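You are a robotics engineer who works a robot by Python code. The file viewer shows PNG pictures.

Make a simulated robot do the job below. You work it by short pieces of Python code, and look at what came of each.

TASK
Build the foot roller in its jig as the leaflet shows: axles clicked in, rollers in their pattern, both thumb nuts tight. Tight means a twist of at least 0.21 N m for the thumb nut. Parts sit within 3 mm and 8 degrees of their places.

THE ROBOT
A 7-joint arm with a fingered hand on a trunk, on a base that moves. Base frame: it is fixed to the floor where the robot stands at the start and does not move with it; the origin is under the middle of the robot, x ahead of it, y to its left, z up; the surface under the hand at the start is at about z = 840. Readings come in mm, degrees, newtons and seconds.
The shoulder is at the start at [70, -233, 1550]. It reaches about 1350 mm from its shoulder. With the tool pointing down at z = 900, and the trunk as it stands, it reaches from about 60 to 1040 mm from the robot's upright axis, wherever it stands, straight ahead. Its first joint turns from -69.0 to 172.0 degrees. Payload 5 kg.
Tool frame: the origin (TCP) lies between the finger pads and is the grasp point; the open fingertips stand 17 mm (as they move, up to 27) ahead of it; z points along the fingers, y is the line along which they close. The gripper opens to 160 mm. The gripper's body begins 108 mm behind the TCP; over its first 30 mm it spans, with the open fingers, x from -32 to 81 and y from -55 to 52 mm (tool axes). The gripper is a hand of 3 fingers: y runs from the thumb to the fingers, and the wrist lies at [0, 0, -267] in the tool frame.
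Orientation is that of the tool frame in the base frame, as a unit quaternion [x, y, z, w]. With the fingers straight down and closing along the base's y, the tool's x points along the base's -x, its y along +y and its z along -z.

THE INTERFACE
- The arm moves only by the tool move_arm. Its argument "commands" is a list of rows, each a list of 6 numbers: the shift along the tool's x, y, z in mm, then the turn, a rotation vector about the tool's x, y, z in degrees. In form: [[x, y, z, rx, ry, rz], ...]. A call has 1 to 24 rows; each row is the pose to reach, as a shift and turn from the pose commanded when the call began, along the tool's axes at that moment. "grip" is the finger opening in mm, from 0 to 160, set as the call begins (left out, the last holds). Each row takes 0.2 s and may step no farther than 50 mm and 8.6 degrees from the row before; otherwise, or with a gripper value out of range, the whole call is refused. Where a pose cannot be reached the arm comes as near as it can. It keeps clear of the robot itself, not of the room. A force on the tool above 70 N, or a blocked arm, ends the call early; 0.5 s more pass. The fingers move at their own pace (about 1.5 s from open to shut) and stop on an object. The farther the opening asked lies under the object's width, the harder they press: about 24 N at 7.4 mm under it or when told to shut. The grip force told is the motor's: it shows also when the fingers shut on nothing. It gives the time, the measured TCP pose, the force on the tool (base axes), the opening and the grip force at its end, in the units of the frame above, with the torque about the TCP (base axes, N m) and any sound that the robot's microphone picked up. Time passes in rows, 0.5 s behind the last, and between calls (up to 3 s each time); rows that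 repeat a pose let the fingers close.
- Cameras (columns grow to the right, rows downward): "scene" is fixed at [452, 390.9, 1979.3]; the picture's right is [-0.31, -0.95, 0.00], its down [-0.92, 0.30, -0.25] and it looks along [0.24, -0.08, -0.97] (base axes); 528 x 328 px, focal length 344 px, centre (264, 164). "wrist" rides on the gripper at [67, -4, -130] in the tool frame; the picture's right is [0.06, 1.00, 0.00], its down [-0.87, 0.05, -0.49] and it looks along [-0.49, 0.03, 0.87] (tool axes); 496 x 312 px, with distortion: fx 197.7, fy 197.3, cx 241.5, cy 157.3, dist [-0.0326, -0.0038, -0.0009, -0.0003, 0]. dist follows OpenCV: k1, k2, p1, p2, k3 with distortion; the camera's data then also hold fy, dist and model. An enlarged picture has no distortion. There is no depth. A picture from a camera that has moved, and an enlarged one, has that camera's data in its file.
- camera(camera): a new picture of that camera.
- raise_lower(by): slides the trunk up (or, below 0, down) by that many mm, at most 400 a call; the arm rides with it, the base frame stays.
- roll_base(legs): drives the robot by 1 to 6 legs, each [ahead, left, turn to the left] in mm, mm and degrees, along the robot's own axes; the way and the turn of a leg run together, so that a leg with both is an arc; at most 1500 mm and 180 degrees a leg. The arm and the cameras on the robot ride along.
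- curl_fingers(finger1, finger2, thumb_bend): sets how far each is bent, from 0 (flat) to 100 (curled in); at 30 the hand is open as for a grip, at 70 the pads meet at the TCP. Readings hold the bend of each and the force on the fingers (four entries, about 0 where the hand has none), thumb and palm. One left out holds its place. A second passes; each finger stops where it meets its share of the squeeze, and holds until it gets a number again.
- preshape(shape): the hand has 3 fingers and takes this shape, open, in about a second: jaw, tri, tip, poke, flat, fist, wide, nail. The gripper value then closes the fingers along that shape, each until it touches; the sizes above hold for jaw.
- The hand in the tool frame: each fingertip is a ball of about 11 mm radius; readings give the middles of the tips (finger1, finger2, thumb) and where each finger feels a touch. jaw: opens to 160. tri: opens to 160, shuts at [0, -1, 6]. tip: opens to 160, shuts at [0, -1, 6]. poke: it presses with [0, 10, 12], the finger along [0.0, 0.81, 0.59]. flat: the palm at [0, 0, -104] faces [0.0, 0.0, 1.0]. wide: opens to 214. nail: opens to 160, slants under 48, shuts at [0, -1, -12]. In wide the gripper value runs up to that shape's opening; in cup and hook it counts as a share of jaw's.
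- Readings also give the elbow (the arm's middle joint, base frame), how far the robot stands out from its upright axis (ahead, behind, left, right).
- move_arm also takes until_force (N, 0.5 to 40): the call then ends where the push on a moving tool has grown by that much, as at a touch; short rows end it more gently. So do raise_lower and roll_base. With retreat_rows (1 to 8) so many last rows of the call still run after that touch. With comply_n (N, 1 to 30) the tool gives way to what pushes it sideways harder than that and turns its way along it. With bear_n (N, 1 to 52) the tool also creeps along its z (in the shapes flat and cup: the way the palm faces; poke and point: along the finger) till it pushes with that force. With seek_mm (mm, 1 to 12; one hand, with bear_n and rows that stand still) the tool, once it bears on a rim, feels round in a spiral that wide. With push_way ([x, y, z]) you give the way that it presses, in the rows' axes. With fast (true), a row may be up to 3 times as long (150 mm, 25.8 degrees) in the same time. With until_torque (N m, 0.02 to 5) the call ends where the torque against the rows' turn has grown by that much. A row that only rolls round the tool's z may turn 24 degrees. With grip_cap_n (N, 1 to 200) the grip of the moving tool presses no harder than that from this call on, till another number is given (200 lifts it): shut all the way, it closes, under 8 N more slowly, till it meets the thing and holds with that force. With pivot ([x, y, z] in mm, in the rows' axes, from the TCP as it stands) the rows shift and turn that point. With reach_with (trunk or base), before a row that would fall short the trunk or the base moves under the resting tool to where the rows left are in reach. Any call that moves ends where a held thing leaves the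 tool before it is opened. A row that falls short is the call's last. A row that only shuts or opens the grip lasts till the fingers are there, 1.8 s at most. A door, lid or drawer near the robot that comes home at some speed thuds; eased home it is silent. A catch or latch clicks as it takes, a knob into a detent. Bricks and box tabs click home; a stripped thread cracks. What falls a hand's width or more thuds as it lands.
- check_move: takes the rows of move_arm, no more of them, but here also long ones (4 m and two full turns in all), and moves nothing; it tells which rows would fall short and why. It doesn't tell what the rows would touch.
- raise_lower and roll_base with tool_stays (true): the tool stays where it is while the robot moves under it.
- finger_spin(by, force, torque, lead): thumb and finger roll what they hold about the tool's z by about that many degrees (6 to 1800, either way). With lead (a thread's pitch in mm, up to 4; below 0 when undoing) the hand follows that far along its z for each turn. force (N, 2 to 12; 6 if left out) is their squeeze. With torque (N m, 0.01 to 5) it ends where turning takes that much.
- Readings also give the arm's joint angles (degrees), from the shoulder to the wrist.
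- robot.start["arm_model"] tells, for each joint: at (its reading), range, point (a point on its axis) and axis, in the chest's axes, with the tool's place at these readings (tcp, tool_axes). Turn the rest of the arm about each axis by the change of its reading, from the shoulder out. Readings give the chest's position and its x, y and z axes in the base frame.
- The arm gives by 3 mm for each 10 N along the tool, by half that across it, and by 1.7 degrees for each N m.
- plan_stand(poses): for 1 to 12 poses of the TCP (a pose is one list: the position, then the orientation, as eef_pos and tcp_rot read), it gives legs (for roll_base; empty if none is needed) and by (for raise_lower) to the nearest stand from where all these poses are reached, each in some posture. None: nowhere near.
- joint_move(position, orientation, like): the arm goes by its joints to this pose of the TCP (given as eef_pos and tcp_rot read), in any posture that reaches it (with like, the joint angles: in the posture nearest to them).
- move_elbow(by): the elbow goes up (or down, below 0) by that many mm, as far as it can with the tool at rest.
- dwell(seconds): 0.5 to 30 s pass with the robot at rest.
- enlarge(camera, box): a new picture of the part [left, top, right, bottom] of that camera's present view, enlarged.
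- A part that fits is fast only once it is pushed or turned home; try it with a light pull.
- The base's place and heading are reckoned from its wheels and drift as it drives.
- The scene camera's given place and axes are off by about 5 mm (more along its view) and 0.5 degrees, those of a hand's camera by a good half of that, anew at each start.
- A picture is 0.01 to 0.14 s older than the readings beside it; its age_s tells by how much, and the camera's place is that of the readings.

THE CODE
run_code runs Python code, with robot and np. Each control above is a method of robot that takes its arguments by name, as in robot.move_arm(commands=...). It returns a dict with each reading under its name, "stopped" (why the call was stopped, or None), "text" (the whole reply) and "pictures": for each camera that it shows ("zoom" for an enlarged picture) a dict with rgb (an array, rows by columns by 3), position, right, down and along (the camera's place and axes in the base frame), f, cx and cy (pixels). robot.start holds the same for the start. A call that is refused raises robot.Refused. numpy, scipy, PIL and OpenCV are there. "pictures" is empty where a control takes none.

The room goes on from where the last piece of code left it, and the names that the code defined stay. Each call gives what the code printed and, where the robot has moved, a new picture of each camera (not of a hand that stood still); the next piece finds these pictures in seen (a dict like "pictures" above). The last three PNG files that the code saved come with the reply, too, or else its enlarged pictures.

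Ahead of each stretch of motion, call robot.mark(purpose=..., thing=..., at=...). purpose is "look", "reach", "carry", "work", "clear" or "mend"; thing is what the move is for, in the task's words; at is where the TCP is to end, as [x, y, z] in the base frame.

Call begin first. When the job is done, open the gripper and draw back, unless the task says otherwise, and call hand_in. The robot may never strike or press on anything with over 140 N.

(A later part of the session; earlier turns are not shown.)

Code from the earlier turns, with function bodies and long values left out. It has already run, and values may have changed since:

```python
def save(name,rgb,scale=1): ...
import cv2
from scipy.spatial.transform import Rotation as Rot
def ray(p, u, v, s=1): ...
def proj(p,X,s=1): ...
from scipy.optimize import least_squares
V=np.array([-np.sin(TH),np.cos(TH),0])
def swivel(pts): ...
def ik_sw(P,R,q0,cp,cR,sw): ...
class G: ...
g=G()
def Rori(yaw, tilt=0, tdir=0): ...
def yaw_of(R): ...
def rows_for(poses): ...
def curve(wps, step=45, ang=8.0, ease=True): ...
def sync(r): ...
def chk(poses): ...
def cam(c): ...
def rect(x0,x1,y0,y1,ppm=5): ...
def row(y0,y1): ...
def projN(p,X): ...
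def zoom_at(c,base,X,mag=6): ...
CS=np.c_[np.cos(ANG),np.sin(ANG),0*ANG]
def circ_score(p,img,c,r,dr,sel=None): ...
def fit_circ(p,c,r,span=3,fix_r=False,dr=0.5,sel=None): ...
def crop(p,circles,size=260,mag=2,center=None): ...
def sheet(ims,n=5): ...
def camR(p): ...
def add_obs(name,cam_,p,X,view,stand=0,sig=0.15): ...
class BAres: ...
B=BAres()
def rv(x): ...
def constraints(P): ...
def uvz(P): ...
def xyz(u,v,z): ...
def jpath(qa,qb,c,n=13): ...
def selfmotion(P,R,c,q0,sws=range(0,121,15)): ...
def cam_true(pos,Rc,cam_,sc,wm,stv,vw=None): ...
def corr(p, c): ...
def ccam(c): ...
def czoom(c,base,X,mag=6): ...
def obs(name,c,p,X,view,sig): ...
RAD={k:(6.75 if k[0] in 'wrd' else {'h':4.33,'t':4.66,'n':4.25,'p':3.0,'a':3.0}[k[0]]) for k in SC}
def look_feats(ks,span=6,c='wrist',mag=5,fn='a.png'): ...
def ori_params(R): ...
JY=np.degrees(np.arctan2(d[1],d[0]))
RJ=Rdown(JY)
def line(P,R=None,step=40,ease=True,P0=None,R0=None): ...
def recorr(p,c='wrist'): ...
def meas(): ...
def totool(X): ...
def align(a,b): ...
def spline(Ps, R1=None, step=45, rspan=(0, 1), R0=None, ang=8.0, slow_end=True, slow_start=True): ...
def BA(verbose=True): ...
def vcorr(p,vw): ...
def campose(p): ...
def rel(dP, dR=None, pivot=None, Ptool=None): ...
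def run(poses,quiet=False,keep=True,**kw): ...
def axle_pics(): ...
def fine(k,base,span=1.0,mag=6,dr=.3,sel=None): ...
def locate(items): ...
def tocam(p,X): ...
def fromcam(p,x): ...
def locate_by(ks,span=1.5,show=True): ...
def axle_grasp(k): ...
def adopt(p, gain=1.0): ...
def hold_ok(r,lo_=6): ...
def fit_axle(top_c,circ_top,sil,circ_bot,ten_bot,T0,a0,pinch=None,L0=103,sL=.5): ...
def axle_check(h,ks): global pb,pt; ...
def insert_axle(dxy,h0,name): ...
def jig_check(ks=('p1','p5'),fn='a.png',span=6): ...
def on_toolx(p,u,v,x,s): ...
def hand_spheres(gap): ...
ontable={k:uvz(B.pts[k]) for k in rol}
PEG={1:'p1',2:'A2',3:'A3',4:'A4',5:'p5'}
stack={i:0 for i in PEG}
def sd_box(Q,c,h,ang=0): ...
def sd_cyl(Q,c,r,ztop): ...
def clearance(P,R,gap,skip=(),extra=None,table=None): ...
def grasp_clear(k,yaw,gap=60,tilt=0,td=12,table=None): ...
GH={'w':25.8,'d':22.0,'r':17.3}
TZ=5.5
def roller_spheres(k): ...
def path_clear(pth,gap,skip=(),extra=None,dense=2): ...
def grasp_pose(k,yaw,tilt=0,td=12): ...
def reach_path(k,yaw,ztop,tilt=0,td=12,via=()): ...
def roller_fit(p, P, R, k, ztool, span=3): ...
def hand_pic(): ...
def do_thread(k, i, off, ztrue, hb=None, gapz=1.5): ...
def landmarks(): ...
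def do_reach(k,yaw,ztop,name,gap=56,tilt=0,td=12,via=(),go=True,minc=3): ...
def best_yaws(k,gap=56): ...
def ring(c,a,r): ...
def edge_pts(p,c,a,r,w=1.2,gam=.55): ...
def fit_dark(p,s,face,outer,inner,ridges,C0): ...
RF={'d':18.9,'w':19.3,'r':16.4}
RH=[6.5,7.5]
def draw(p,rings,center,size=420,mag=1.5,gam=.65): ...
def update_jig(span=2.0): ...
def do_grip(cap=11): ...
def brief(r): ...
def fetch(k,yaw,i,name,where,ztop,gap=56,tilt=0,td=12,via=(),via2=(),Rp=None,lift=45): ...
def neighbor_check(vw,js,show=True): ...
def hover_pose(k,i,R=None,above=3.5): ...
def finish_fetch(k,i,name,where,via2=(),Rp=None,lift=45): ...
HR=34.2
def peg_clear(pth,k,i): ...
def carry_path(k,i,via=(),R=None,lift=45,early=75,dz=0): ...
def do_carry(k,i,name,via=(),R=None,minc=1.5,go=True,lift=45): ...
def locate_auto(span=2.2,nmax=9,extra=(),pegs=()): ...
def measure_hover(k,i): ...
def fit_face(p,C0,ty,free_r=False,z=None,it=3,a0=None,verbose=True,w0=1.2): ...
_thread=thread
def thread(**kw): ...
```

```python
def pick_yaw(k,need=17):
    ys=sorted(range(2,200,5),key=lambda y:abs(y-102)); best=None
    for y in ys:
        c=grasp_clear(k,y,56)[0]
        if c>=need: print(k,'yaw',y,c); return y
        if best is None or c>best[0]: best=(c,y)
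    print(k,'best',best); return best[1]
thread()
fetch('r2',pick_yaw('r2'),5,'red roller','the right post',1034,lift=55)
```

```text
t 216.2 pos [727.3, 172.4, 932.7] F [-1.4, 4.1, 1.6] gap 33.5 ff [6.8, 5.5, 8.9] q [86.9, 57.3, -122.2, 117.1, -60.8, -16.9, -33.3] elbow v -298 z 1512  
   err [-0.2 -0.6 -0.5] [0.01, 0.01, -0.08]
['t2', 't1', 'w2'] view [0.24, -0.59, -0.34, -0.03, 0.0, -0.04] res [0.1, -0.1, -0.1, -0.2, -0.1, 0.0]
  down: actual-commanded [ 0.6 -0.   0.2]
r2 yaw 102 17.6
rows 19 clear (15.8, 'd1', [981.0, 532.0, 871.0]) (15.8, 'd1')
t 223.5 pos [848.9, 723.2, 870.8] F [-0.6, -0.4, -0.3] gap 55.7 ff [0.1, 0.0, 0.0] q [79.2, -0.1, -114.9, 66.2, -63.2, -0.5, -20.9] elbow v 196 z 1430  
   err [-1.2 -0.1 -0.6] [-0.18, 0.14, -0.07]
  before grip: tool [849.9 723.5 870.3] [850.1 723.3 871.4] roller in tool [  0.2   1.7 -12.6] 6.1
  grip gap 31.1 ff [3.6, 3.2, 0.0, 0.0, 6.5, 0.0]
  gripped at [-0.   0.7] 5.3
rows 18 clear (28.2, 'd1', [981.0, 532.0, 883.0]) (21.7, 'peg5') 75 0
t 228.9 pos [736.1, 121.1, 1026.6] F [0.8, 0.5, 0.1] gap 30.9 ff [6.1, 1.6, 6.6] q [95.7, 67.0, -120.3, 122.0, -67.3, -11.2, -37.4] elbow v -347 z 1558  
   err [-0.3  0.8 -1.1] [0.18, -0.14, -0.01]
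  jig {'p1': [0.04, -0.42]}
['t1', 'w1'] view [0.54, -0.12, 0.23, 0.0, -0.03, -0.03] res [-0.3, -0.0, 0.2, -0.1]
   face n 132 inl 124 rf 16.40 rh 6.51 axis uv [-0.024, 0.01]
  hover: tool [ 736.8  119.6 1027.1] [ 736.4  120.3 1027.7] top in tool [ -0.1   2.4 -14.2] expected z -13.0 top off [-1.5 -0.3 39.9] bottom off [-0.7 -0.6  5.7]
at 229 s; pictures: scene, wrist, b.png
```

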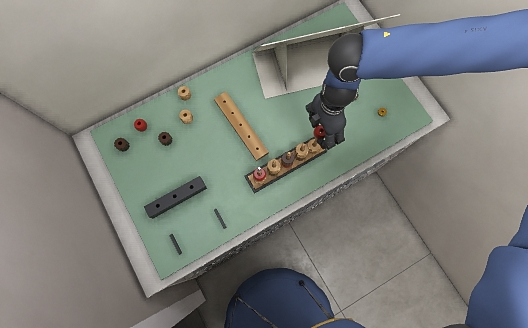

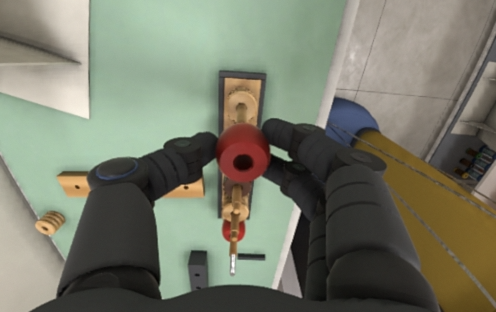

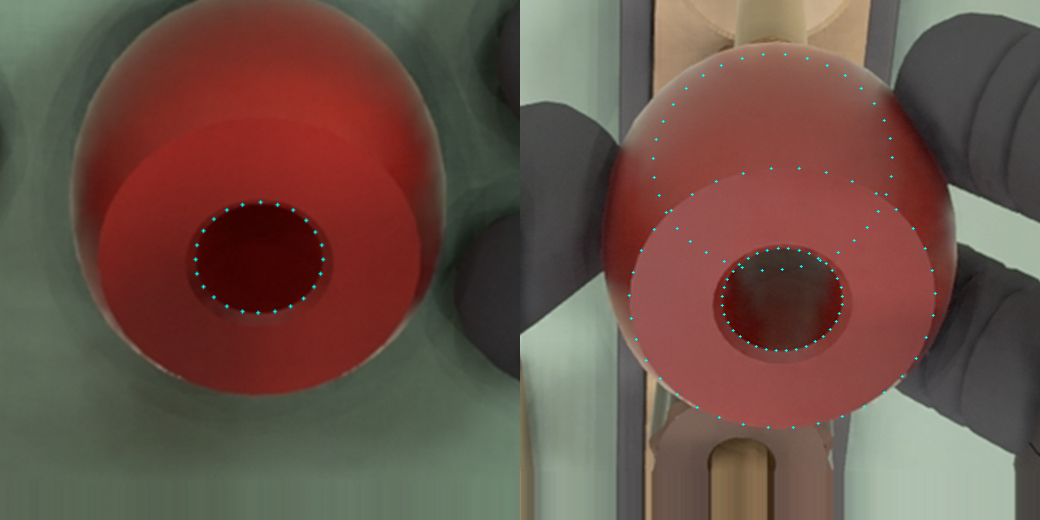

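```python
Sc=ccam('scene'); ps=czoom('scene',Sc,g.C)
im1=draw(ps,[(g.C,g.a,16.4),(g.C-g.a*17.1,g.a,21.3),(g.C-g.a,g.a,6.5)],g.C-g.a*10,size=520,mag=4,gam=.8)
X=np.r_[B.pts['p5'][:2],902.0]; pw=vcorr(czoom('wrist',ccam('wrist'),X+xyz(0,-15,0),4),g.hp['vw'])
im2=draw(pw,[(X,[0,0,1],19),(X-[0,0,1],[0,0,1],6.5)],X+xyz(0,-12,0),size=520,mag=3,gam=.8)
save('a.png',np.hstack([im1,im2]))
sel=(CS@V)<0.1
c_,r_,s=fit_circ(pw,X,19,span=1.5,fix_r=True,dr=.3,sel=sel); print(uvz(c_-X),s)
c_,r_,s=fit_circ(pw,X-[0,0,1],6.5,span=1.5,fix_r=True,dr=.3,sel=sel); print(uvz(c_-X),s)
neighbor_check(g.hp['vw'],[1,2,3],show=False)
```

```text
[-0.1  0.   0. ] 4.171062557039156
[-1.  -0.5 -1. ] 7.582536712608164
  nb p1 [-0.69, 0.79] 4.3
  nb A2 [-0.71, 1.14] 4.6
  nb A3 [-0.79, 0.94] 4.2
at 229 s; pictures: a.png
```

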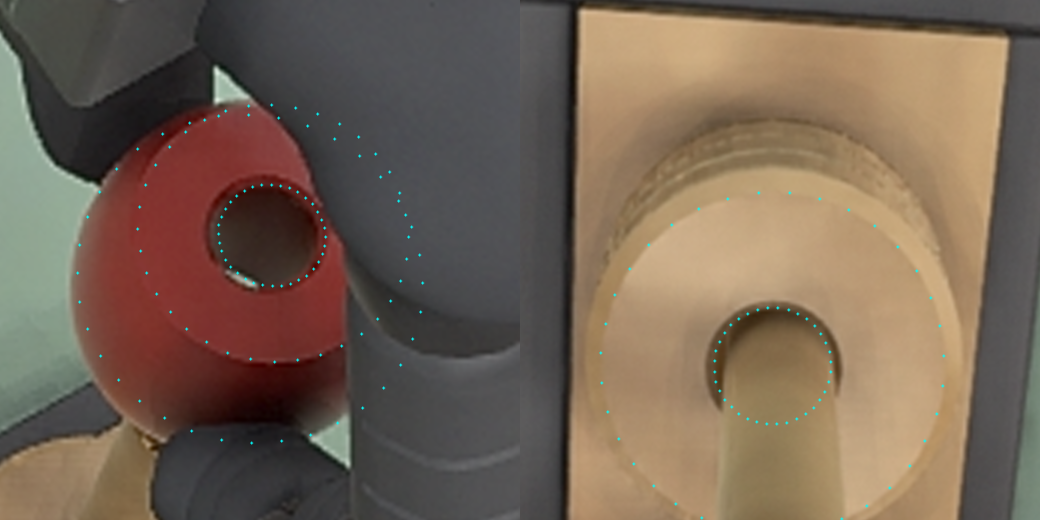

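```python
g.peg_xy=g.peg_xy+xyz(-.7,-.35,0)[:2]
thread()
fetch('w2',pick_yaw('w2'),1,'wooden roller','the left post',1034,lift=50)
```

```text
t 233.9 pos [737.4, 119.4, 922.9] F [2.5, 0.8, -0.4] gap 30.1 ff [5.5, 1.9, 8.2] q [86.4, 63.1, -122.3, 114.3, -58.1, -14.2, -42.2] elbow v -330 z 1513  
   err [ 0.4 -0.8 -1.2] [0.12, -0.03, -0.01]
['t5', 't2', 't1'] view [0.05, -0.39, 0.1, -0.0, -0.01, -0.02] res [0.2, -0.0, 0.0, -0.1, -0.3, -0.1]
  down: actual-commanded [ 0.4 -1.5 -0.5]
w2 yaw 112 20.3
rows 16 clear (21.4, 'w1', [1063.0, 285.0, 880.0]) (21.4, 'w1')
t 238.8 pos [979.6, 499.0, 879.4] F [0.5, -0.1, 0.4] gap 55.6 ff [0.0, 0.0, 0.0] q [81.5, 17.5, -116.5, 68.1, -60.0, 2.7, -46.3] elbow v 23 z 1453  
   err [-1.9  1.2 -0.5] [0.29, 0.22, -0.14]
  before grip: tool [982.1 499.7 879.6] [981.5 497.8 879.9] roller in tool [ 0.5  1.2 -3.3] 6.5
  grip gap 32.9 ff [1.7, 2.7, 0.0, 0.0, 4.5, 0.0]
  gripped at [-0.7  1.9] 6.0
rows 12 clear (28.2, 'peg1', [760.0, 178.0, 1068.0]) (21.8, 'peg1') 75 0
t 243.7 pos [694.5, 324.4, 1034.6] F [-0.9, -0.3, 0.3] gap 31.5 ff [4.7, 5.8, 9.9] q [91.7, 45.1, -115.1, 126.3, -69.8, -13.0, -10.9] elbow v -215 z 1550  
   err [-0.8  1.3 -1.6] [-0.09, 0.07, -0.01]
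  jig {'p5': [-0.09, -0.02]}
['t5', 't4', 't3', 't2', 't1', 'r1', 'SA2'] view [-0.01, 1.63, 0.37, -0.13, -0.03, -0.24] res [-0.4, -2.1, -0.1, -1.5, -0.2, -0.9, 0.1, -0.1, 0.4, 0.3, 0.4, 1.2, 0.0, 6.2]
   face n 124 inl 117 rf 19.00 rh 6.53 axis uv [-0.016, 0.021]
  hover: tool [ 694.8  324.9 1035.1] [ 695.3  323.1 1036.2] top in tool [-0.9  3.1 -5. ] expected z -4.1 top off [-1.2  2.2 38.7] bottom off [-0.6  1.5  4.5]
  nb A2 [0.06, -0.78] 5.6
at 244 s; pictures: scene, wrist, b.png
```

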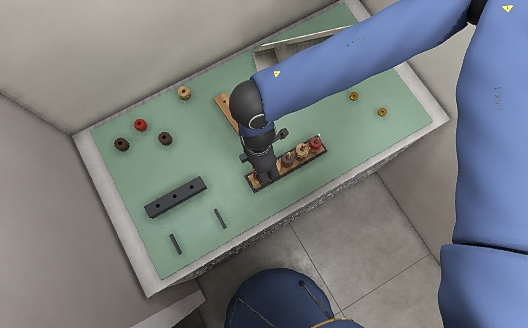

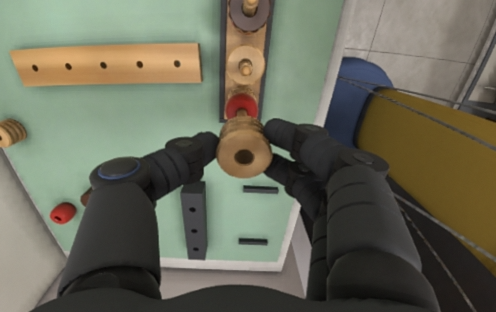

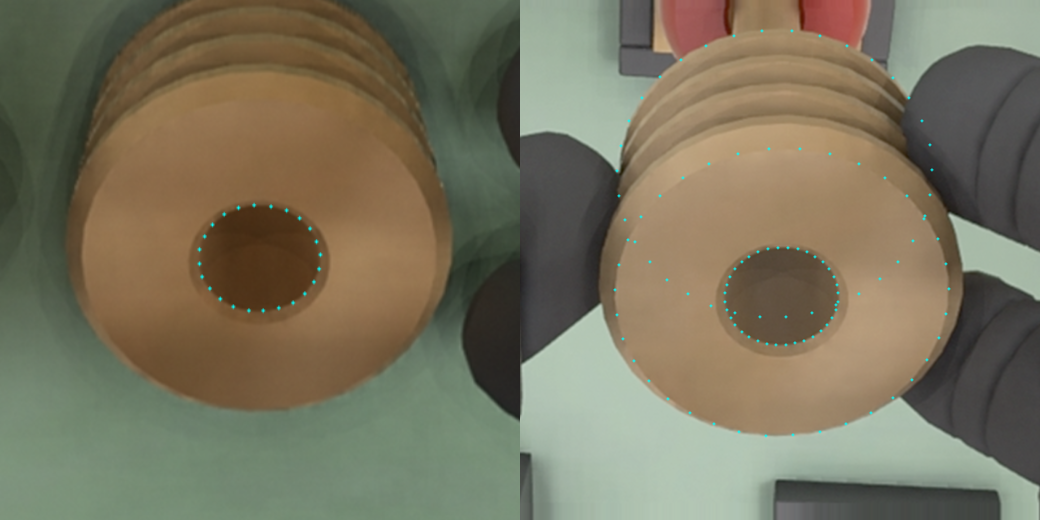

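```python
vw0=locate_auto()
Wc=ccam('wrist'); ims=[]
for k in ['A2','A3']:
    X=B.pts[k]; p=vcorr(czoom('wrist',Wc,X),vw0); ims.append(draw(p,[(X,[0,0,1],2.3),(X-[0,0,12.7],[0,0,1],5.95)],X,size=420,mag=3,gam=1))
save('a.png',np.hstack(ims)); print(campose(p)[0])
```

```text
['t5', 't4', 't3', 't2', 't1', 'r1'] view [0.34, 0.11, 0.13, 0.02, -0.02, -0.05] res [-0.2, 0.4, 0.1, 0.1, -0.1, -0.2, 0.1, -0.1, 0.0, -0.3, -0.2, 0.0]
[ 694.9  323.7 1035.1]
at 244 s; pictures: a.png
```

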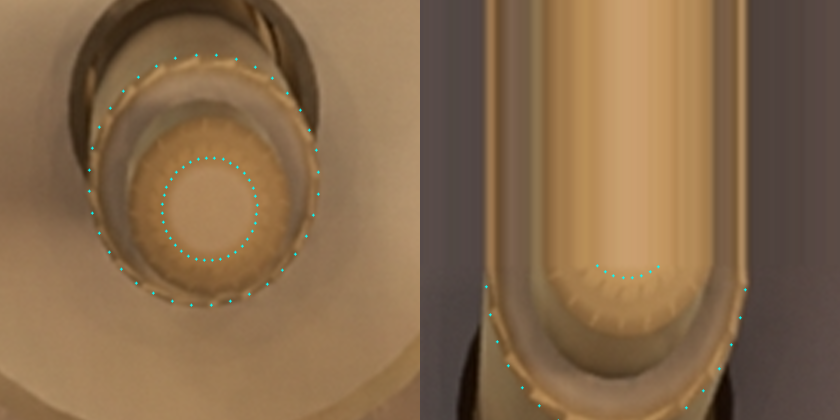

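```python
_locate_auto=locate_auto
def locate_auto(span=2.2,nmax=9,extra=(),pegs=()): return _locate_auto(span,nmax,extra,[j for j in pegs if j in(1,5)])
def neighbor_check(vw,js,show=True):
    Wc=ccam('wrist'); ims=[]
    for j in js:
        if j not in PEG: continue
        k=PEG[j]; X=B.pts[k]; p=vcorr(czoom('wrist',Wc,X),vw)
        ims.append(draw(p,[(X,[0,0,1],3.03)] if k[0]=='p' else [(X,[0,0,1],2.3),(X-[0,0,12.7],[0,0,1],5.95)],X,size=360,mag=2,gam=1))
    if ims: save('a.png',np.hstack(ims))
measure_hover('w2',1)
thread()
fetch('d2',pick_yaw('d2'),2,'dark roller','the second axle',1034,lift=50)
```

```text
jig {'p5': [-0.0, 0.0]}
['t5', 't4', 't3', 't2', 't1', 'r1'] view [0.34, 0.11, 0.13, 0.02, -0.02, -0.05] res [-0.2, 0.4, 0.1, 0.1, -0.1, -0.2, 0.0, -0.1, 0.1, -0.3, -0.2, 0.0]
   face n 124 inl 116 rf 19.00 rh 6.53 axis uv [-0.014, 0.018]
  hover: tool [ 694.9  323.7 1035.1] [ 695.3  323.1 1036.2] top in tool [-1.   3.1 -4.9] expected z -4.1 top off [-1.3  1.  38.5] bottom off [-0.9  0.4  4.3]
t 246.4 pos [697.3, 323.0, 1000.5] F [-0.9, -0.4, -0.5] gap 31.7 ff [5.3, 6.2, 9.9] q [88.9, 45.3, -116.1, 123.5, -66.8, -14.4, -14.3] elbow v -216 z 1526 STOPPED stopped in row 7: the force on the tool changed by as much as was asked; the commanded pose now lies on the row's line, as far along as the tool got 
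   err [ 0.7  0.3 32.4] [0.03, -0.07, 0.08]
STOP after 34.57333010276511 of 68.04547342978992
Traceback (most recent call last):
  File "code105", line 12, in <module>
    thread()
    ~~~~~~^^
  File "code100", line 25, in thread
    return _thread(**kw)
  File "code87", line 10, in thread
    if r['stopped']: print('STOP after',z0-r['eef_pos'][2],'of',dz); raise RuntimeError('stopped')
                                                                     ^^^^^^^^^^^^^^^^^^^^^^^^^^^^^
RuntimeError: stopped
at 246 s; pictures: scene, wrist, b.png
```

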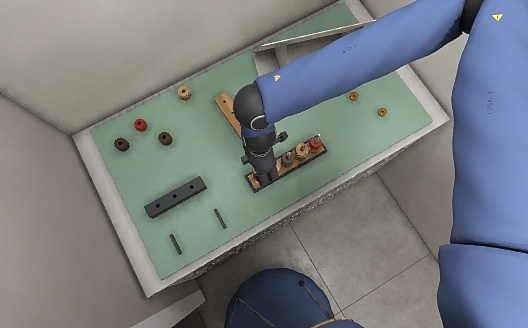

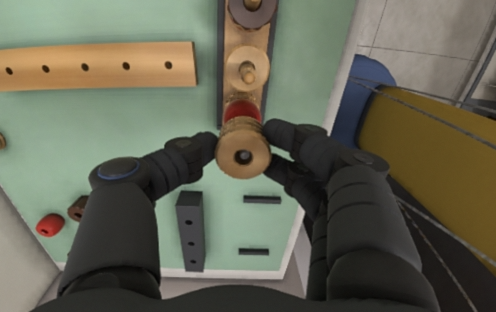

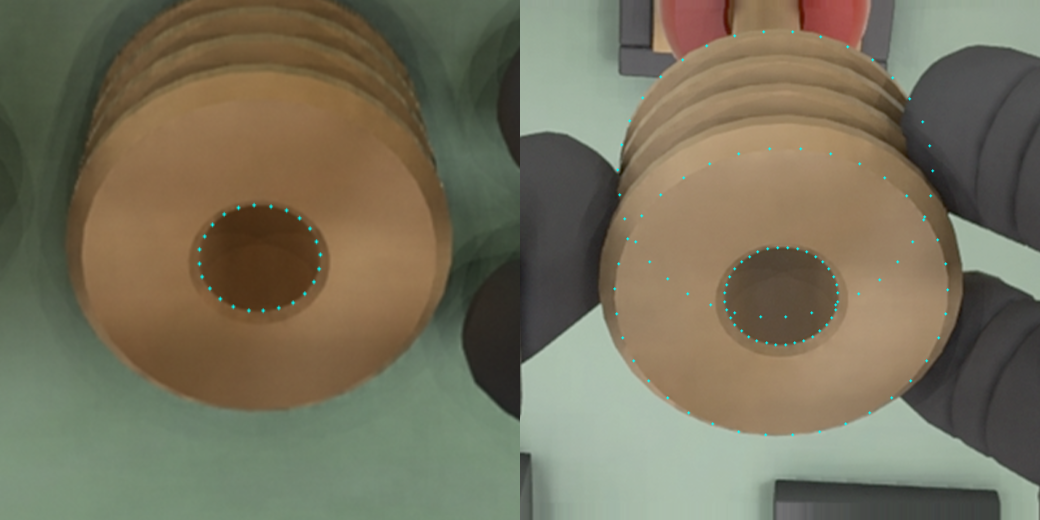

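```python
measure_hover('w2',1)
p=vcorr(czoom('wrist',ccam('wrist'),g.C),g.hp['vw']); X=B.pts['p1']
c_,r_,s=fit_circ(p,X,3.03,span=1.5,fix_r=True,dr=.2); print('stud',uvz(c_-X),s)
save('a.png',draw(p,[(g.C-g.a,g.a,6.5),(X,[0,0,1],3.03)],g.C,size=520,mag=2.5,gam=.7))
```

```text
jig {'p5': [0.09, 0.0]}
['t5', 't4', 't3', 't2'] view [0.12, 0.08, 0.42, 0.01, -0.02, -0.03] res [-0.0, 0.2, 0.4, 0.2, -0.2, -0.2, -0.3, -0.2]
   face n 123 inl 114 rf 19.00 rh 6.51 axis uv [0.017, -0.035]
  hover: tool [ 697.2  322.8 1000.1] [ 697.3  323.  1000.5] top in tool [-0.7  2.2 -5.9] expected z -4.1 top off [ 1.6 -0.7  4.7] bottom off [  1.    0.5 -29.5]
stud [0.4 0.1 0. ] 8.932195224215015
at 246 s; pictures: b.png, a.png
```

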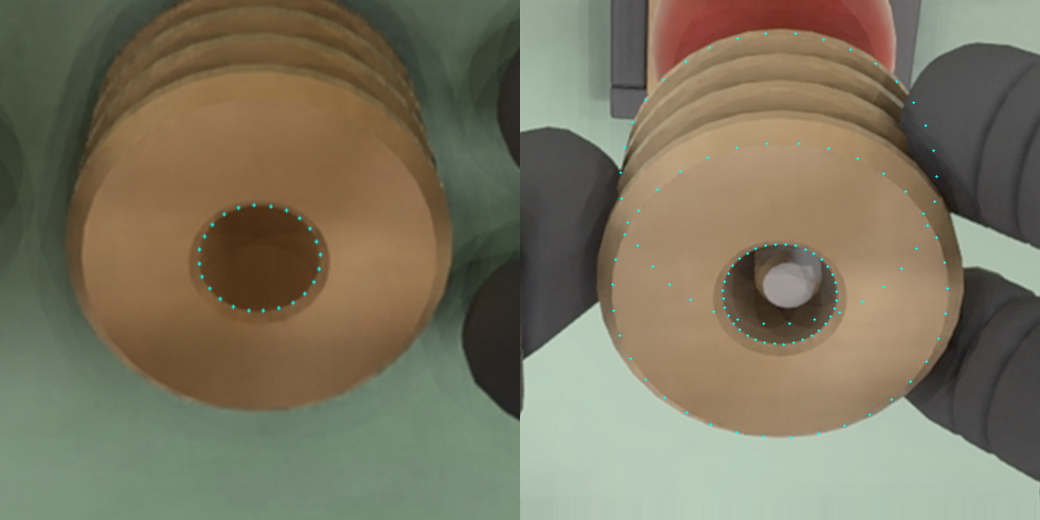

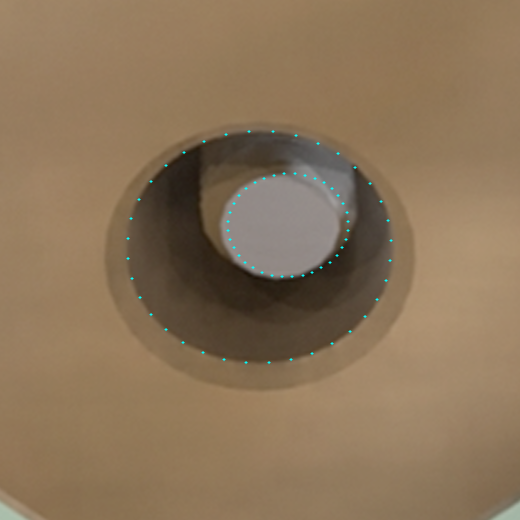

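```python
def thread(gapz=1.5,fade=0.0):
    i=g.i; bot=g.C-g.a*HR; dR=align(g.a,np.array([0,0,1.]))
    assert np.linalg.norm(bot[:2]-g.peg_xy)<3.5 and g.a[2]>.995 and g.inl>70 and 0<bot[2]-971.0<8, (bot,g.inl)
    if np.degrees(np.arccos(g.a[2]))<1.0: dR=np.eye(3)
    d=np.r_[g.peg_xy-bot[:2]+fade*(g.Pt-g.P)[:2],0]; Pa,Ra=rel(d,dR,bot,g.Pt)
    dz=bot[2]-(867.8+HR*stack[i]+gapz); rvv=Rot.from_matrix(dR).as_rotvec()
    rows=[(g.P+(Pa-g.P)*.8,Rot.from_rotvec(rvv*.8).as_matrix()@g.R),(Pa-[0,0,.5],Ra),(Pa-[0,0,3],Ra)]+[(Pa-[0,0,x],Ra) for x in np.linspace(3,dz,int(np.ceil((dz-3)/10))+1)[1:]]
    z0=g.Pt[2]; r=run(rows,until_force=7)
    if r['stopped']: print('STOP after',z0-r['eef_pos'][2],'of',dz); raise RuntimeError('stopped')
    stack[i]+=1; g.peg=i; return r
def hover_pose(k,i,R=None):
    R=RJ if R is None else R
    c=np.r_[B.pts[PEG[i]][:2],971.1+2.8+GH[k[0]]-1.1]; return c-R@np.array([g.inhand[0],g.inhand[1],TZ]),R
def carry_path(k,i,via=(),R=None,lift=45,early=75,dz=0):
    hv,R=hover_pose(k,i,R); ztip=B.pts[PEG[i]][2]+GH[k[0]]+TZ; top=max(ztip+22,1006+GH[k[0]]+TZ+10)+dz
    d=hv-g.P; d[2]=0; L=np.linalg.norm(d); e=d/L
    pts=[g.P,g.P+[0,0,lift]]+list(via)
    if not len(via):
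        ea=min(early,L*.8)
        if L-ea>125: pts.append(np.r_[(g.P+e*(L-ea)*.4)[:2],g.P[2]+lift+(top-g.P[2]-lift)*.62])
        pts.append(np.r_[(hv-e*ea)[:2],top-3 if L>140 else top-12])
    pre=np.r_[hv[:2],ztip+3]
    pts+=[np.r_[(hv-e*min(18,L*.25))[:2],top+2],np.r_[hv[:2],ztip+17],pre]
    tot=np.linalg.norm(np.diff(np.array(pts),axis=0),axis=1).sum()
    n=int(np.ceil((pre[2]-hv[2])/8))
    return spline(pts,R,rspan=(lift/tot,1-40/tot))+[(pre+(hv-pre)*t,R) for t in np.linspace(0,1,n+1)[1:]],hv
def do_carry(k,i,name,via=(),R=None,minc=1.5,go=True,lift=45):
    for early,dz in [(75,0),(120,0),(160,0),(160,8),(210,8),(260,10),(260,20)]:
        pth,hv=carry_path(k,i,via,R,lift,early,dz); pc=peg_clear(pth,k,i)
        if pc[0]>=12: break
    c=path_clear(pth,36,skip=(k,'peg%d'%i),extra=roller_spheres(k)); print('rows',len(pth),'clear',c,pc,early,dz)
    r=robot.check_move(commands=rows_for(pth[:24])); assert 'every row' in r['text'] and c[0]>minc and pc[0]>=12, r['text']
    if not go: return pth
    robot.mark(purpose='carry',thing=name,at=np.r_[hv[:2],867.8+HR*stack[i]+GH[k[0]]+TZ].round().tolist())
    r=run(pth); assert not r['stopped'] and hold_ok(r,3); ontable.pop(k,None); return r
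robot.mark(purpose='mend',thing='wooden roller onto the left post',at=[696,322,967])
g.peg_xy=g.peg_xy+xyz(.35,.1,0)[:2]
thread()
fetch('d2',pick_yaw('d2'),2,'dark roller','the second axle',1034,lift=50)
```

```text
t 248.7 pos [696.1, 322.9, 967.6] F [-1.2, 1.1, 0.0] gap 32.1 ff [5.4, 7.2, 9.9] q [86.2, 43.2, -117.1, 121.8, -66.7, -18.5, -13.8] elbow v -200 z 1507  
   err [ 0.1 -0.5  1.2] [-0.05, -0.1, -0.09]
d2 yaw 102 28.8
rows 13 clear (28.5, 'r1', [1026.0, 382.0, 876.0]) (28.5, 'r1')
t 252.9 pos [924.4, 586.4, 876.2] F [0.0, -0.1, 0.2] gap 54.6 ff [0.0, 0.1, 0.1] q [80.3, 11.9, -114.6, 70.0, -61.9, -0.3, -29.6] elbow v 77 z 1444  
   err [-1.1  0.8  0.1] [0.06, 0.25, 0.09]
  before grip: tool [925.7 587.1 876.7] [925.5 585.6 876.1] roller in tool [ 0.6  0.6 -6.2] 5.3
  grip gap 30.2 ff [3.5, 3.4, 0.1, 0.0, 6.7, 0.0]
  gripped at [0.1 1.7] 5.5
rows 16 clear (11.2, 'stack1', [747.0, 122.0, 1000.0]) (11.2, 'stack1') 260 20
Traceback (most recent call last):
  File "code107", line 40, in <module>
    fetch('d2',pick_yaw('d2'),2,'dark roller','the second axle',1034,lift=50)
    ~~~~~^^^^^^^^^^^^^^^^^^^^^^^^^^^^^^^^^^^^^^^^^^^^^^^^^^^^^^^^^^^^^^^^^^^^
  File "code85", line 13, in fetch
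    finish_fetch(k,i,name,where,via2,Rp,lift)
    ~~~~~~~~~~~~^^^^^^^^^^^^^^^^^^^^^^^^^^^^^
  File "code87", line 32, in finish_fetch
    do_carry(k,i,name+' onto '+where,via2,Rp,lift=lift); measure_hover(k,i); neighbor_check(g.hp['vw'],[i+1],show=False)
    ~~~~~~~~^^^^^^^^^^^^^^^^^^^^^^^^^^^^^^^^^^^^^^^^^^^
  File "code107", line 33, in do_carry
    r=robot.check_move(commands=rows_for(pth[:24])); assert 'every row' in r['text'] and c[0]>minc and pc[0]>=12, r['text']
                                                            ^^^^^^^^^^^^^^^^^^^^^^^^^^^^^^^^^^^^^^^^^^^^^^^^^^^^
AssertionError: every row is in reach
fingertips at the last pose, as now bent (base frame): [[682.0, 252.0, 995.0], [673.0, 281.0, 996.0], [731.0, 278.0, 997.0]]
at 254 s; pictures: scene, wrist, 744_zoom.png, 746_zoom.png
```

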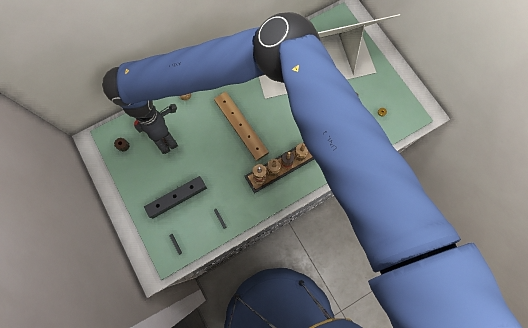

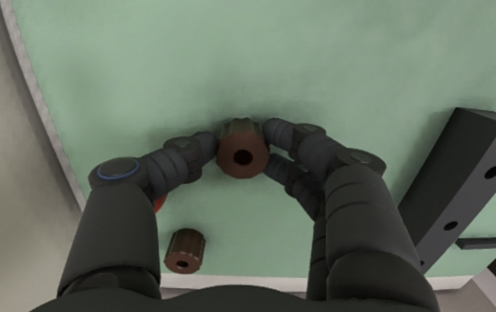

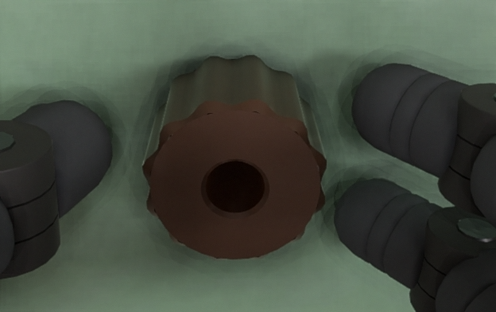

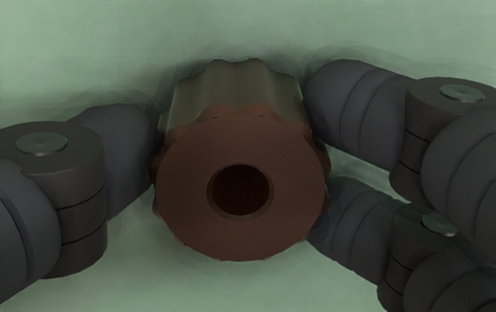

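```python
def peg_clear(pth,k,i):
    out=[]; prev=g.P
    for P_,R_ in pth:
        for t in (.33,.66,1):
            X=prev*(1-t)+P_*t
            near=np.linalg.norm((X-B.pts[PEG[i]])[:2])<8
            if X[2]>g.P[2]+40: out.append(clearance(X,R_,36,(k,)+(('peg%d'%i,) if near else ()),roller_spheres(k)) if not near else (99,''))
        prev=P_
    return min(out)
do_carry('d2',2,'dark roller onto the second axle',lift=50); measure_hover('d2',2); neighbor_check(g.hp['vw'],[3,1])
```

```text
rows 15 clear (11.2, 'stack1', [747.0, 122.0, 1000.0]) (21.0, 'peg2') 75 0
t 257.5 pos [704.1, 272.7, 1001.5] F [-0.5, 0.5, -0.7] gap 30.4 ff [5.9, 6.0, 11.4] q [89.9, 50.4, -116.9, 124.4, -67.4, -15.0, -18.7] elbow v -252 z 1532  
   err [-1.5 -0.2  1.2] [0.06, 0.25, -0.01]
  jig {'p1': [0.21, 0.13], 'p5': [-0.0, 0.0]}
['t5', 't4', 't3', 't2', 't1'] view [-0.05, 0.65, 2.28, 0.07, -0.07, -0.02] res [0.2, 0.2, 0.5, 0.3, -0.0, -0.0, -0.4, -0.1, -0.5, 0.1]
   face n 128 inl 120 rf 18.80 rh 6.55 axis uv [-0.003, 0.008]
  hover: tool [ 705.   272.7 1003.8] [ 705.6  272.9 1000.3] top in tool [-0.8  2.1 -6.6] expected z -7.5 top off [-1.1  0.7 26.8] bottom off [-1.   0.5 -7.4]
at 258 s; pictures: scene, wrist, b.png, a.png
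```

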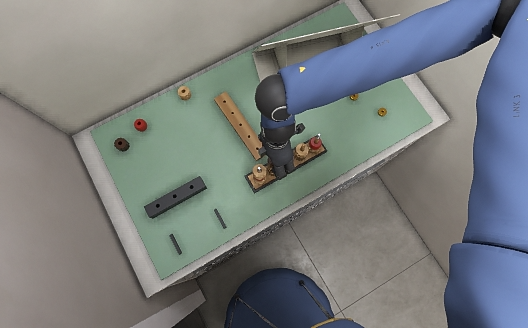

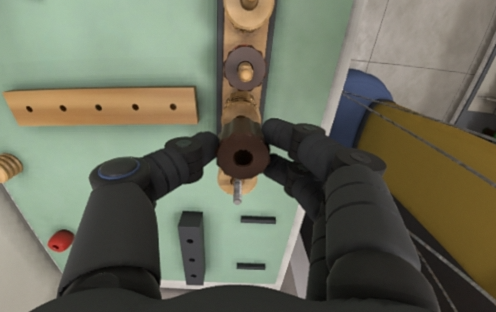

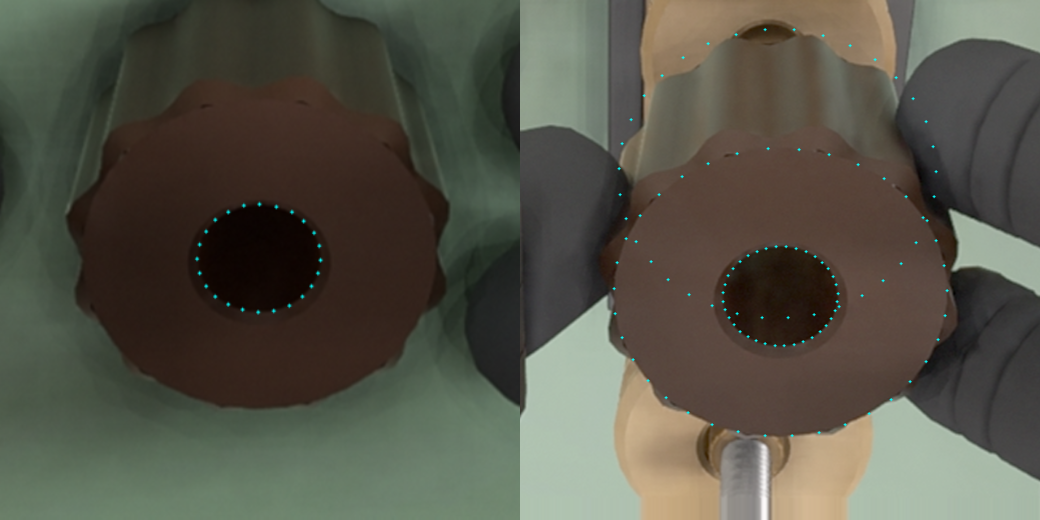

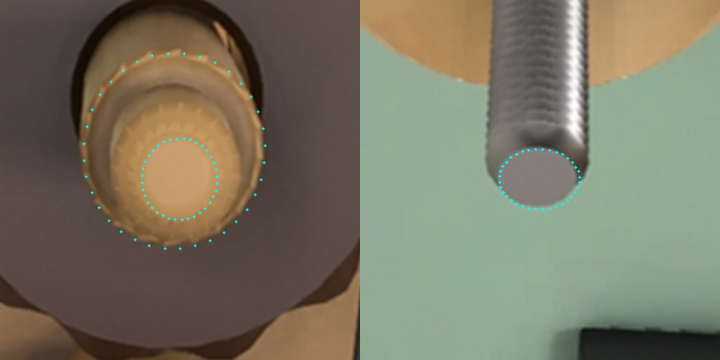

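```python
def settle_z():
    dz=g.P[2]-g.Pt[2]; g.C=g.C+[0,0,dz]; g.Pt=g.Pt+[0,0,dz]
settle_z(); thread()
fetch('r1',pick_yaw('r1'),3,'red roller','the middle axle',1034,lift=50)
```

```text
t 259.8 pos [706.9, 272.6, 967.7] F [-0.4, -1.0, 0.1] gap 30.4 ff [6.1, 6.0, 11.1] q [86.9, 49.6, -118.0, 121.7, -64.6, -17.3, -20.9] elbow v -249 z 1510  
   err [ 0.2 -0.1  2.4] [0.06, 0.25, 0.15]
r1 yaw 97 17.1
rows 16 clear (16.1, 'far', [1114.0, 434.0, 871.0]) (16.1, 'far')
t 265.3 pos [998.5, 652.8, 872.4] F [-0.5, -0.5, 0.7] gap 53.8 ff [0.0, 0.0, 0.0] q [78.4, 0.2, -116.0, 45.9, -62.9, 8.6, -34.1] elbow v 193 z 1421  
   err [-1.6 -1.5  1. ] [-0.09, 0.08, 0.13]
  before grip: tool [999.3 652.4 872.8] [1000.1  654.3  871.4] roller in tool [ -1.3   0.5 -10.1] 6.1
  grip gap 31.6 ff [5.4, 6.0, 0.0, 0.0, 9.2, 0.1]
  gripped at [-2.9  3.4] 6.2
rows 18 clear (13.8, 'stack2', [748.0, 67.0, 996.0]) (20.9, 'far') 75 0
t 271.4 pos [716.5, 217.1, 996.7] F [-0.2, 0.2, 0.3] gap 31.5 ff [4.7, 6.7, 9.4] q [90.0, 56.2, -118.0, 123.1, -66.4, -15.2, -25.4] elbow v -294 z 1535  
   err [-2.1 -2.4  1.1] [-0.25, 0.06, -0.17]
  jig {'p1': [-0.02, 0.08], 'p5': [-0.0, -0.06]}
['t4', 't3', 't2', 't1'] view [-0.16, -1.28, 0.6, -0.01, -0.06, -0.03] res [1.1, -0.3, 0.0, -0.3, -0.4, 0.0, -0.7, 0.4]
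   face n 130 inl 127 rf 16.40 rh 6.49 axis uv [-0.027, 0.006]
  hover: tool [717.7 218.3 996.9] [718.6 219.5 995.6] top in tool [ -2.5   3.1 -13. ] expected z -11.8 top off [-0.7 -1.3 26.3] bottom off [ 0.2 -1.5 -7.9]
at 271 s; pictures: scene, wrist, b.png, a.png
```

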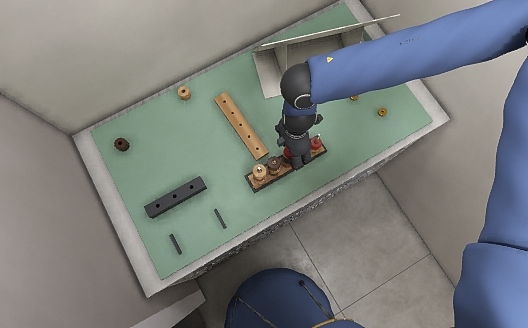

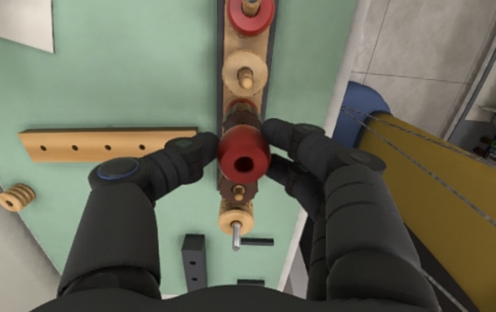

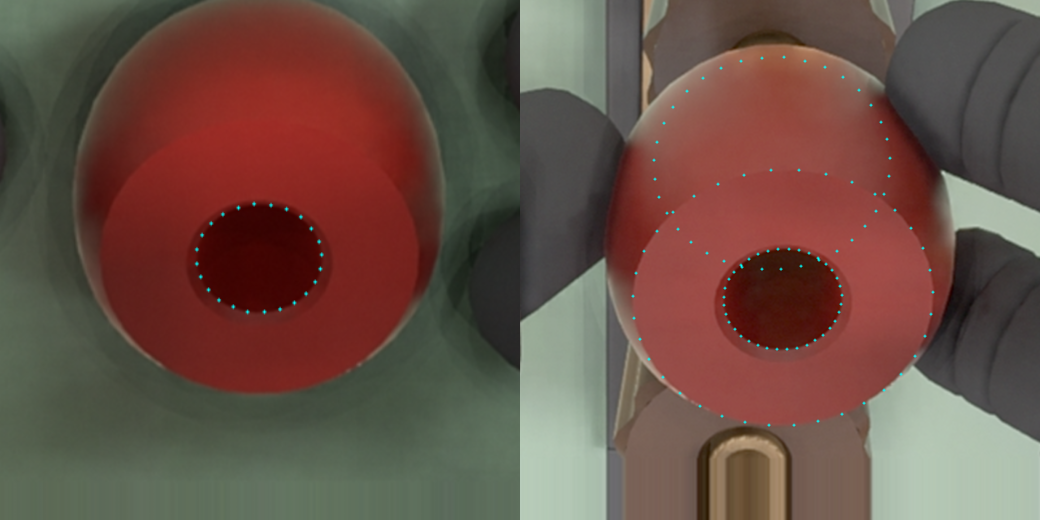

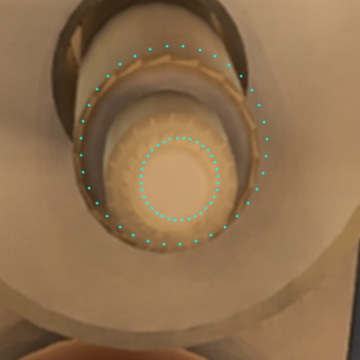

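```python
g.P=g.P+[-.6,-.6,1.2]
g.peg_xy=g.peg_xy+xyz(.35,.2,0)[:2]
settle_z(); thread()
fetch('d1',pick_yaw('d1'),4,'dark roller','the fourth axle',1034,lift=50)
```

```text
t 273.8 pos [717.6, 219.5, 960.6] F [-0.4, -3.7, 0.7] gap 30.4 ff [3.7, 7.9, 9.4] q [87.2, 54.7, -118.8, 119.7, -63.8, -15.1, -27.6] elbow v -281 z 1515  
   err [-0.8 -1.1  1.8] [-0.17, 0.04, -0.24]
d1 yaw 102 48.9
rows 18 clear (22.0, 'stack2', [748.0, 68.0, 970.0]) (34.7, 'peg1')
t 280.9 pos [951.5, 730.2, 876.2] F [-0.5, -0.5, 0.0] gap 56.8 ff [0.0, 0.1, 0.0] q [77.9, -5.6, -115.8, 45.0, -63.9, 8.0, -34.5] elbow v 249 z 1421  
   err [ 0.2 -0.5  0.1] [-0.02, 0.16, 0.18]
  before grip: tool [953.  731.7 874.8] [951.3 730.7 876.1] roller in tool [-0.6  1.6 -8.1] 5.9
  grip gap 31.4 ff [1.9, 3.5, 0.0, 0.1, 5.4, 0.1]
  gripped at [0.3 2.4] 5.8
rows 20 clear (11.1, 'stack3', [747.0, 18.0, 1000.0]) (21.0, 'peg4') 75 0
t 287.4 pos [725.7, 170.1, 1000.0] F [0.1, 0.6, 0.1] gap 31.0 ff [4.7, 6.2, 10.6] q [91.4, 61.2, -118.9, 122.1, -66.0, -13.8, -31.8] elbow v -317 z 1542  
   err [-1.9 -1.4 -0.3] [-0.02, 0.16, 0.24]
  jig {'p1': [0.12, 1.23]}
['t2', 't1', 'w1', 'p5'] view [0.0, -1.64, 0.85, -0.02, -0.07, -0.13] res [-0.6, -0.2, -0.2, -0.1, 0.1, -0.1, 0.4, 0.0]
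   face n 129 inl 120 rf 18.80 rh 6.53 axis uv [-0.018, 0.024]
  hover: tool [ 726.6  171.  1000.8] [ 727.6  171.5 1000.3] top in tool [ 0.2  3.  -8.8] expected z -8.4 top off [-1.8 -1.4 26. ] bottom off [-1.2 -2.3 -8.2]
at 287 s; pictures: scene, wrist, b.png, a.png
```

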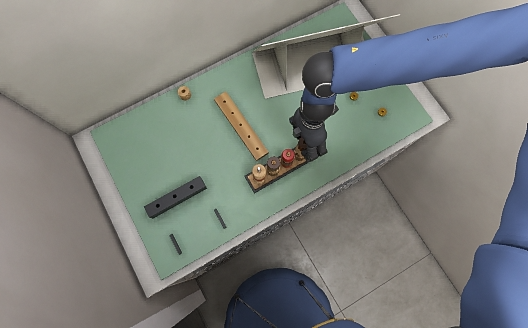

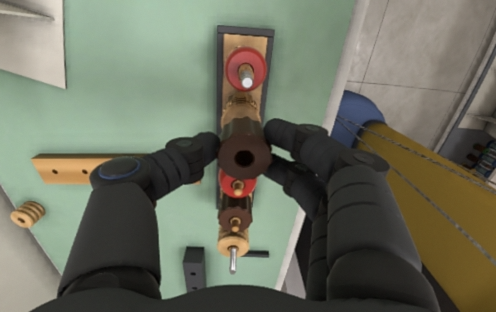

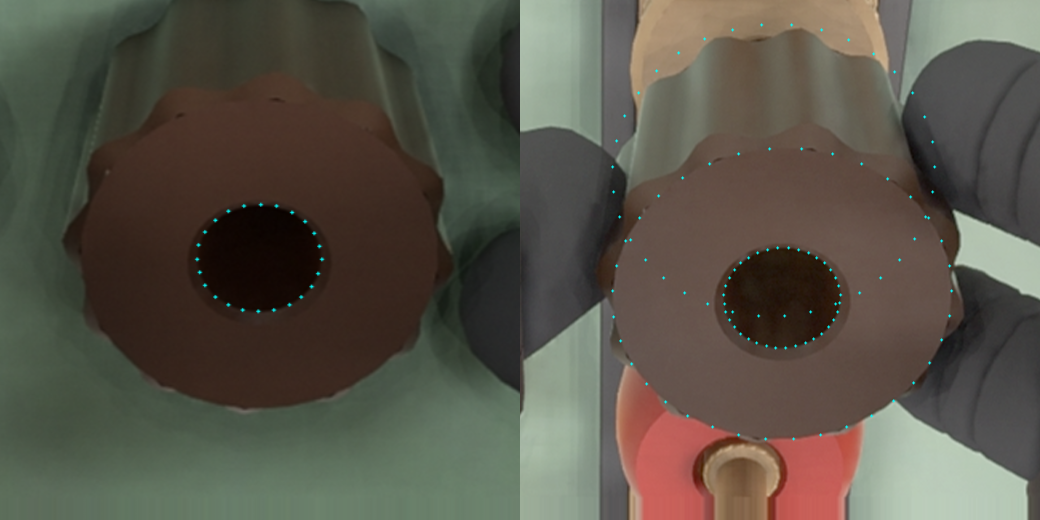

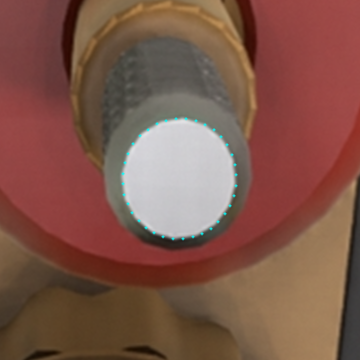

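```python
settle_z(); thread(fade=.5)
for tilt in (8,12,16):
    print(tilt,' '.join('%d:%.0f'%(y,grasp_clear('w1',y,56,tilt,12)[0]) for y in range(12,133,10)))
print(0,' '.join('%d:%.0f'%(y,grasp_clear('w1',y,54,0,12)[0]) for y in range(2,133,10)), grasp_clear('w1',22,54))
save('b.png',cam('scene')['rgb'])
```

```text
t 290.0 pos [728.1, 173.6, 962.6] F [-0.1, -1.0, -0.7] gap 31.0 ff [4.9, 6.3, 10.3] q [88.3, 60.3, -119.7, 118.8, -61.9, -13.9, -34.9] elbow v -316 z 1525  
   err [-0.2  0.4 -0.4] [0.01, 0.14, 0.08]
8 12:19 22:20 32:22 42:26 52:17 62:9 72:3 82:-2 92:-5 102:-6 112:-5 122:-2 132:3
12 12:30 22:31 32:33 42:31 52:22 62:14 72:8 82:3 92:0 102:-1 112:0 122:3 132:8
16 12:40 22:41 32:41 42:33 52:26 62:19 72:13 82:8 92:6 102:5 112:6 122:8 132:13
0 2:-1 12:-2 22:-1 32:1 42:5 52:8 62:0 72:-6 82:-11 92:-14 102:-15 112:-14 122:-11 132:-6 (-0.7, 'far')
at 290 s; pictures: scene, wrist, b.png
```

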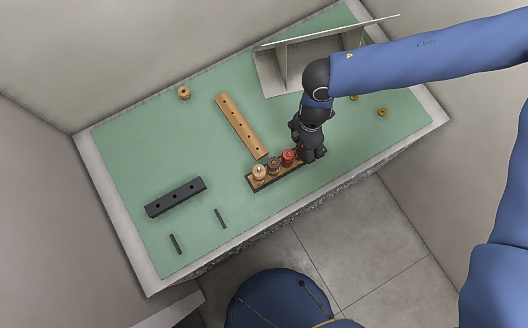

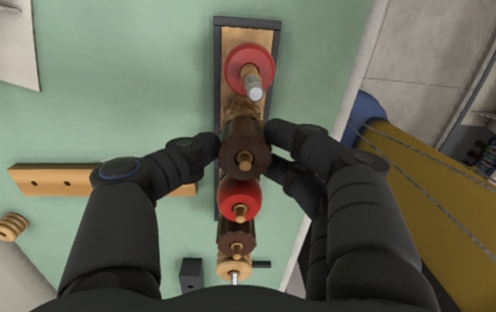

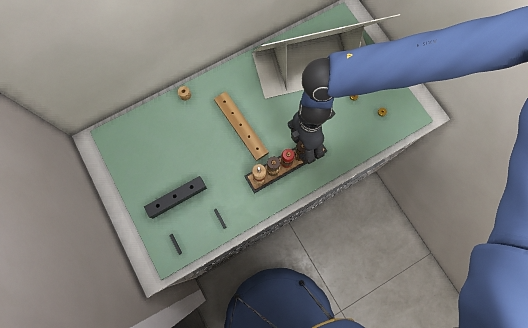

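```python
print(grasp_clear('w1',43,54,3,12))
Rp=Rori(JY,1.5,12+JY-43)
fetch('w1',43,5,'wooden roller','the right post',1034,gap=54,tilt=3,td=12,Rp=Rp,lift=40)
p=vcorr(czoom('wrist',ccam('wrist'),g.C),g.hp['vw']); X=B.pts['p5']
c_,r_,s=fit_circ(p,X,3.03,span=2.5,fix_r=True,dr=.2); print('stud',uvz(c_-X),s)
save('a.png',draw(p,[(g.C-g.a,g.a,6.5),(c_,[0,0,1],3.03)],g.C,size=520,mag=2.5,gam=.7))
```

```text
(13.1, 'far')
rows 16 clear (12.6, 'far', [1145.0, 249.0, 880.0]) (12.6, 'far')
t 295.0 pos [1068.8, 479.7, 880.8] F [0.5, -0.2, 0.3] gap 53.3 ff [0.0, 0.0, 0.0] q [78.0, 15.7, -109.8, 53.2, -62.2, 1.7, 10.2] elbow v 40 z 1426  
   err [-0.   0.3  0.9] [-0.06, -0.05, -0.19]
  before grip: tool [1070.1  479.4  880.1] [1068.8  479.4  879.9] roller in tool [ 1.   1.7 -2.9] 8.0
  grip gap 31.7 ff [5.3, 4.9, 0.0, 0.1, 9.7, 0.0]
  gripped at [1.8 2.2] 7.2
rows 19 clear (9.7, 'stack4', [747.0, -32.0, 1004.0]) (14.4, 'peg5') 160 8
t 300.9 pos [736.8, 123.0, 1006.6] F [0.2, 0.2, 0.7] gap 31.9 ff [6.0, 4.8, 10.0] q [93.0, 67.1, -119.9, 120.9, -64.3, -12.7, -39.0] elbow v -347 z 1545  
   err [-0.6 -0.1  2.4] [0.03, -0.09, -0.08]
  jig {'p1': [0.06, 0.01]}
['t5', 't1'] view [-0.27, -1.56, -0.8, -0.09, 0.01, -0.01] res [0.3, -0.3, -0.2, -0.1]
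   face n 141 inl 126 rf 19.00 rh 6.51 axis uv [-0.009, 0.007]
  hover: tool [ 738.   122.8 1005.3] [ 737.4  123.1 1004.2] top in tool [ 1.6  1.8 -5. ] expected z -3.9 top off [ 0.7 -0.5  8.8] bottom off [  1.   -0.7 -25.4]
stud [ 0.7 -0.   0. ] 12.701101426222007
at 301 s; pictures: scene, wrist, b.png, a.png
```

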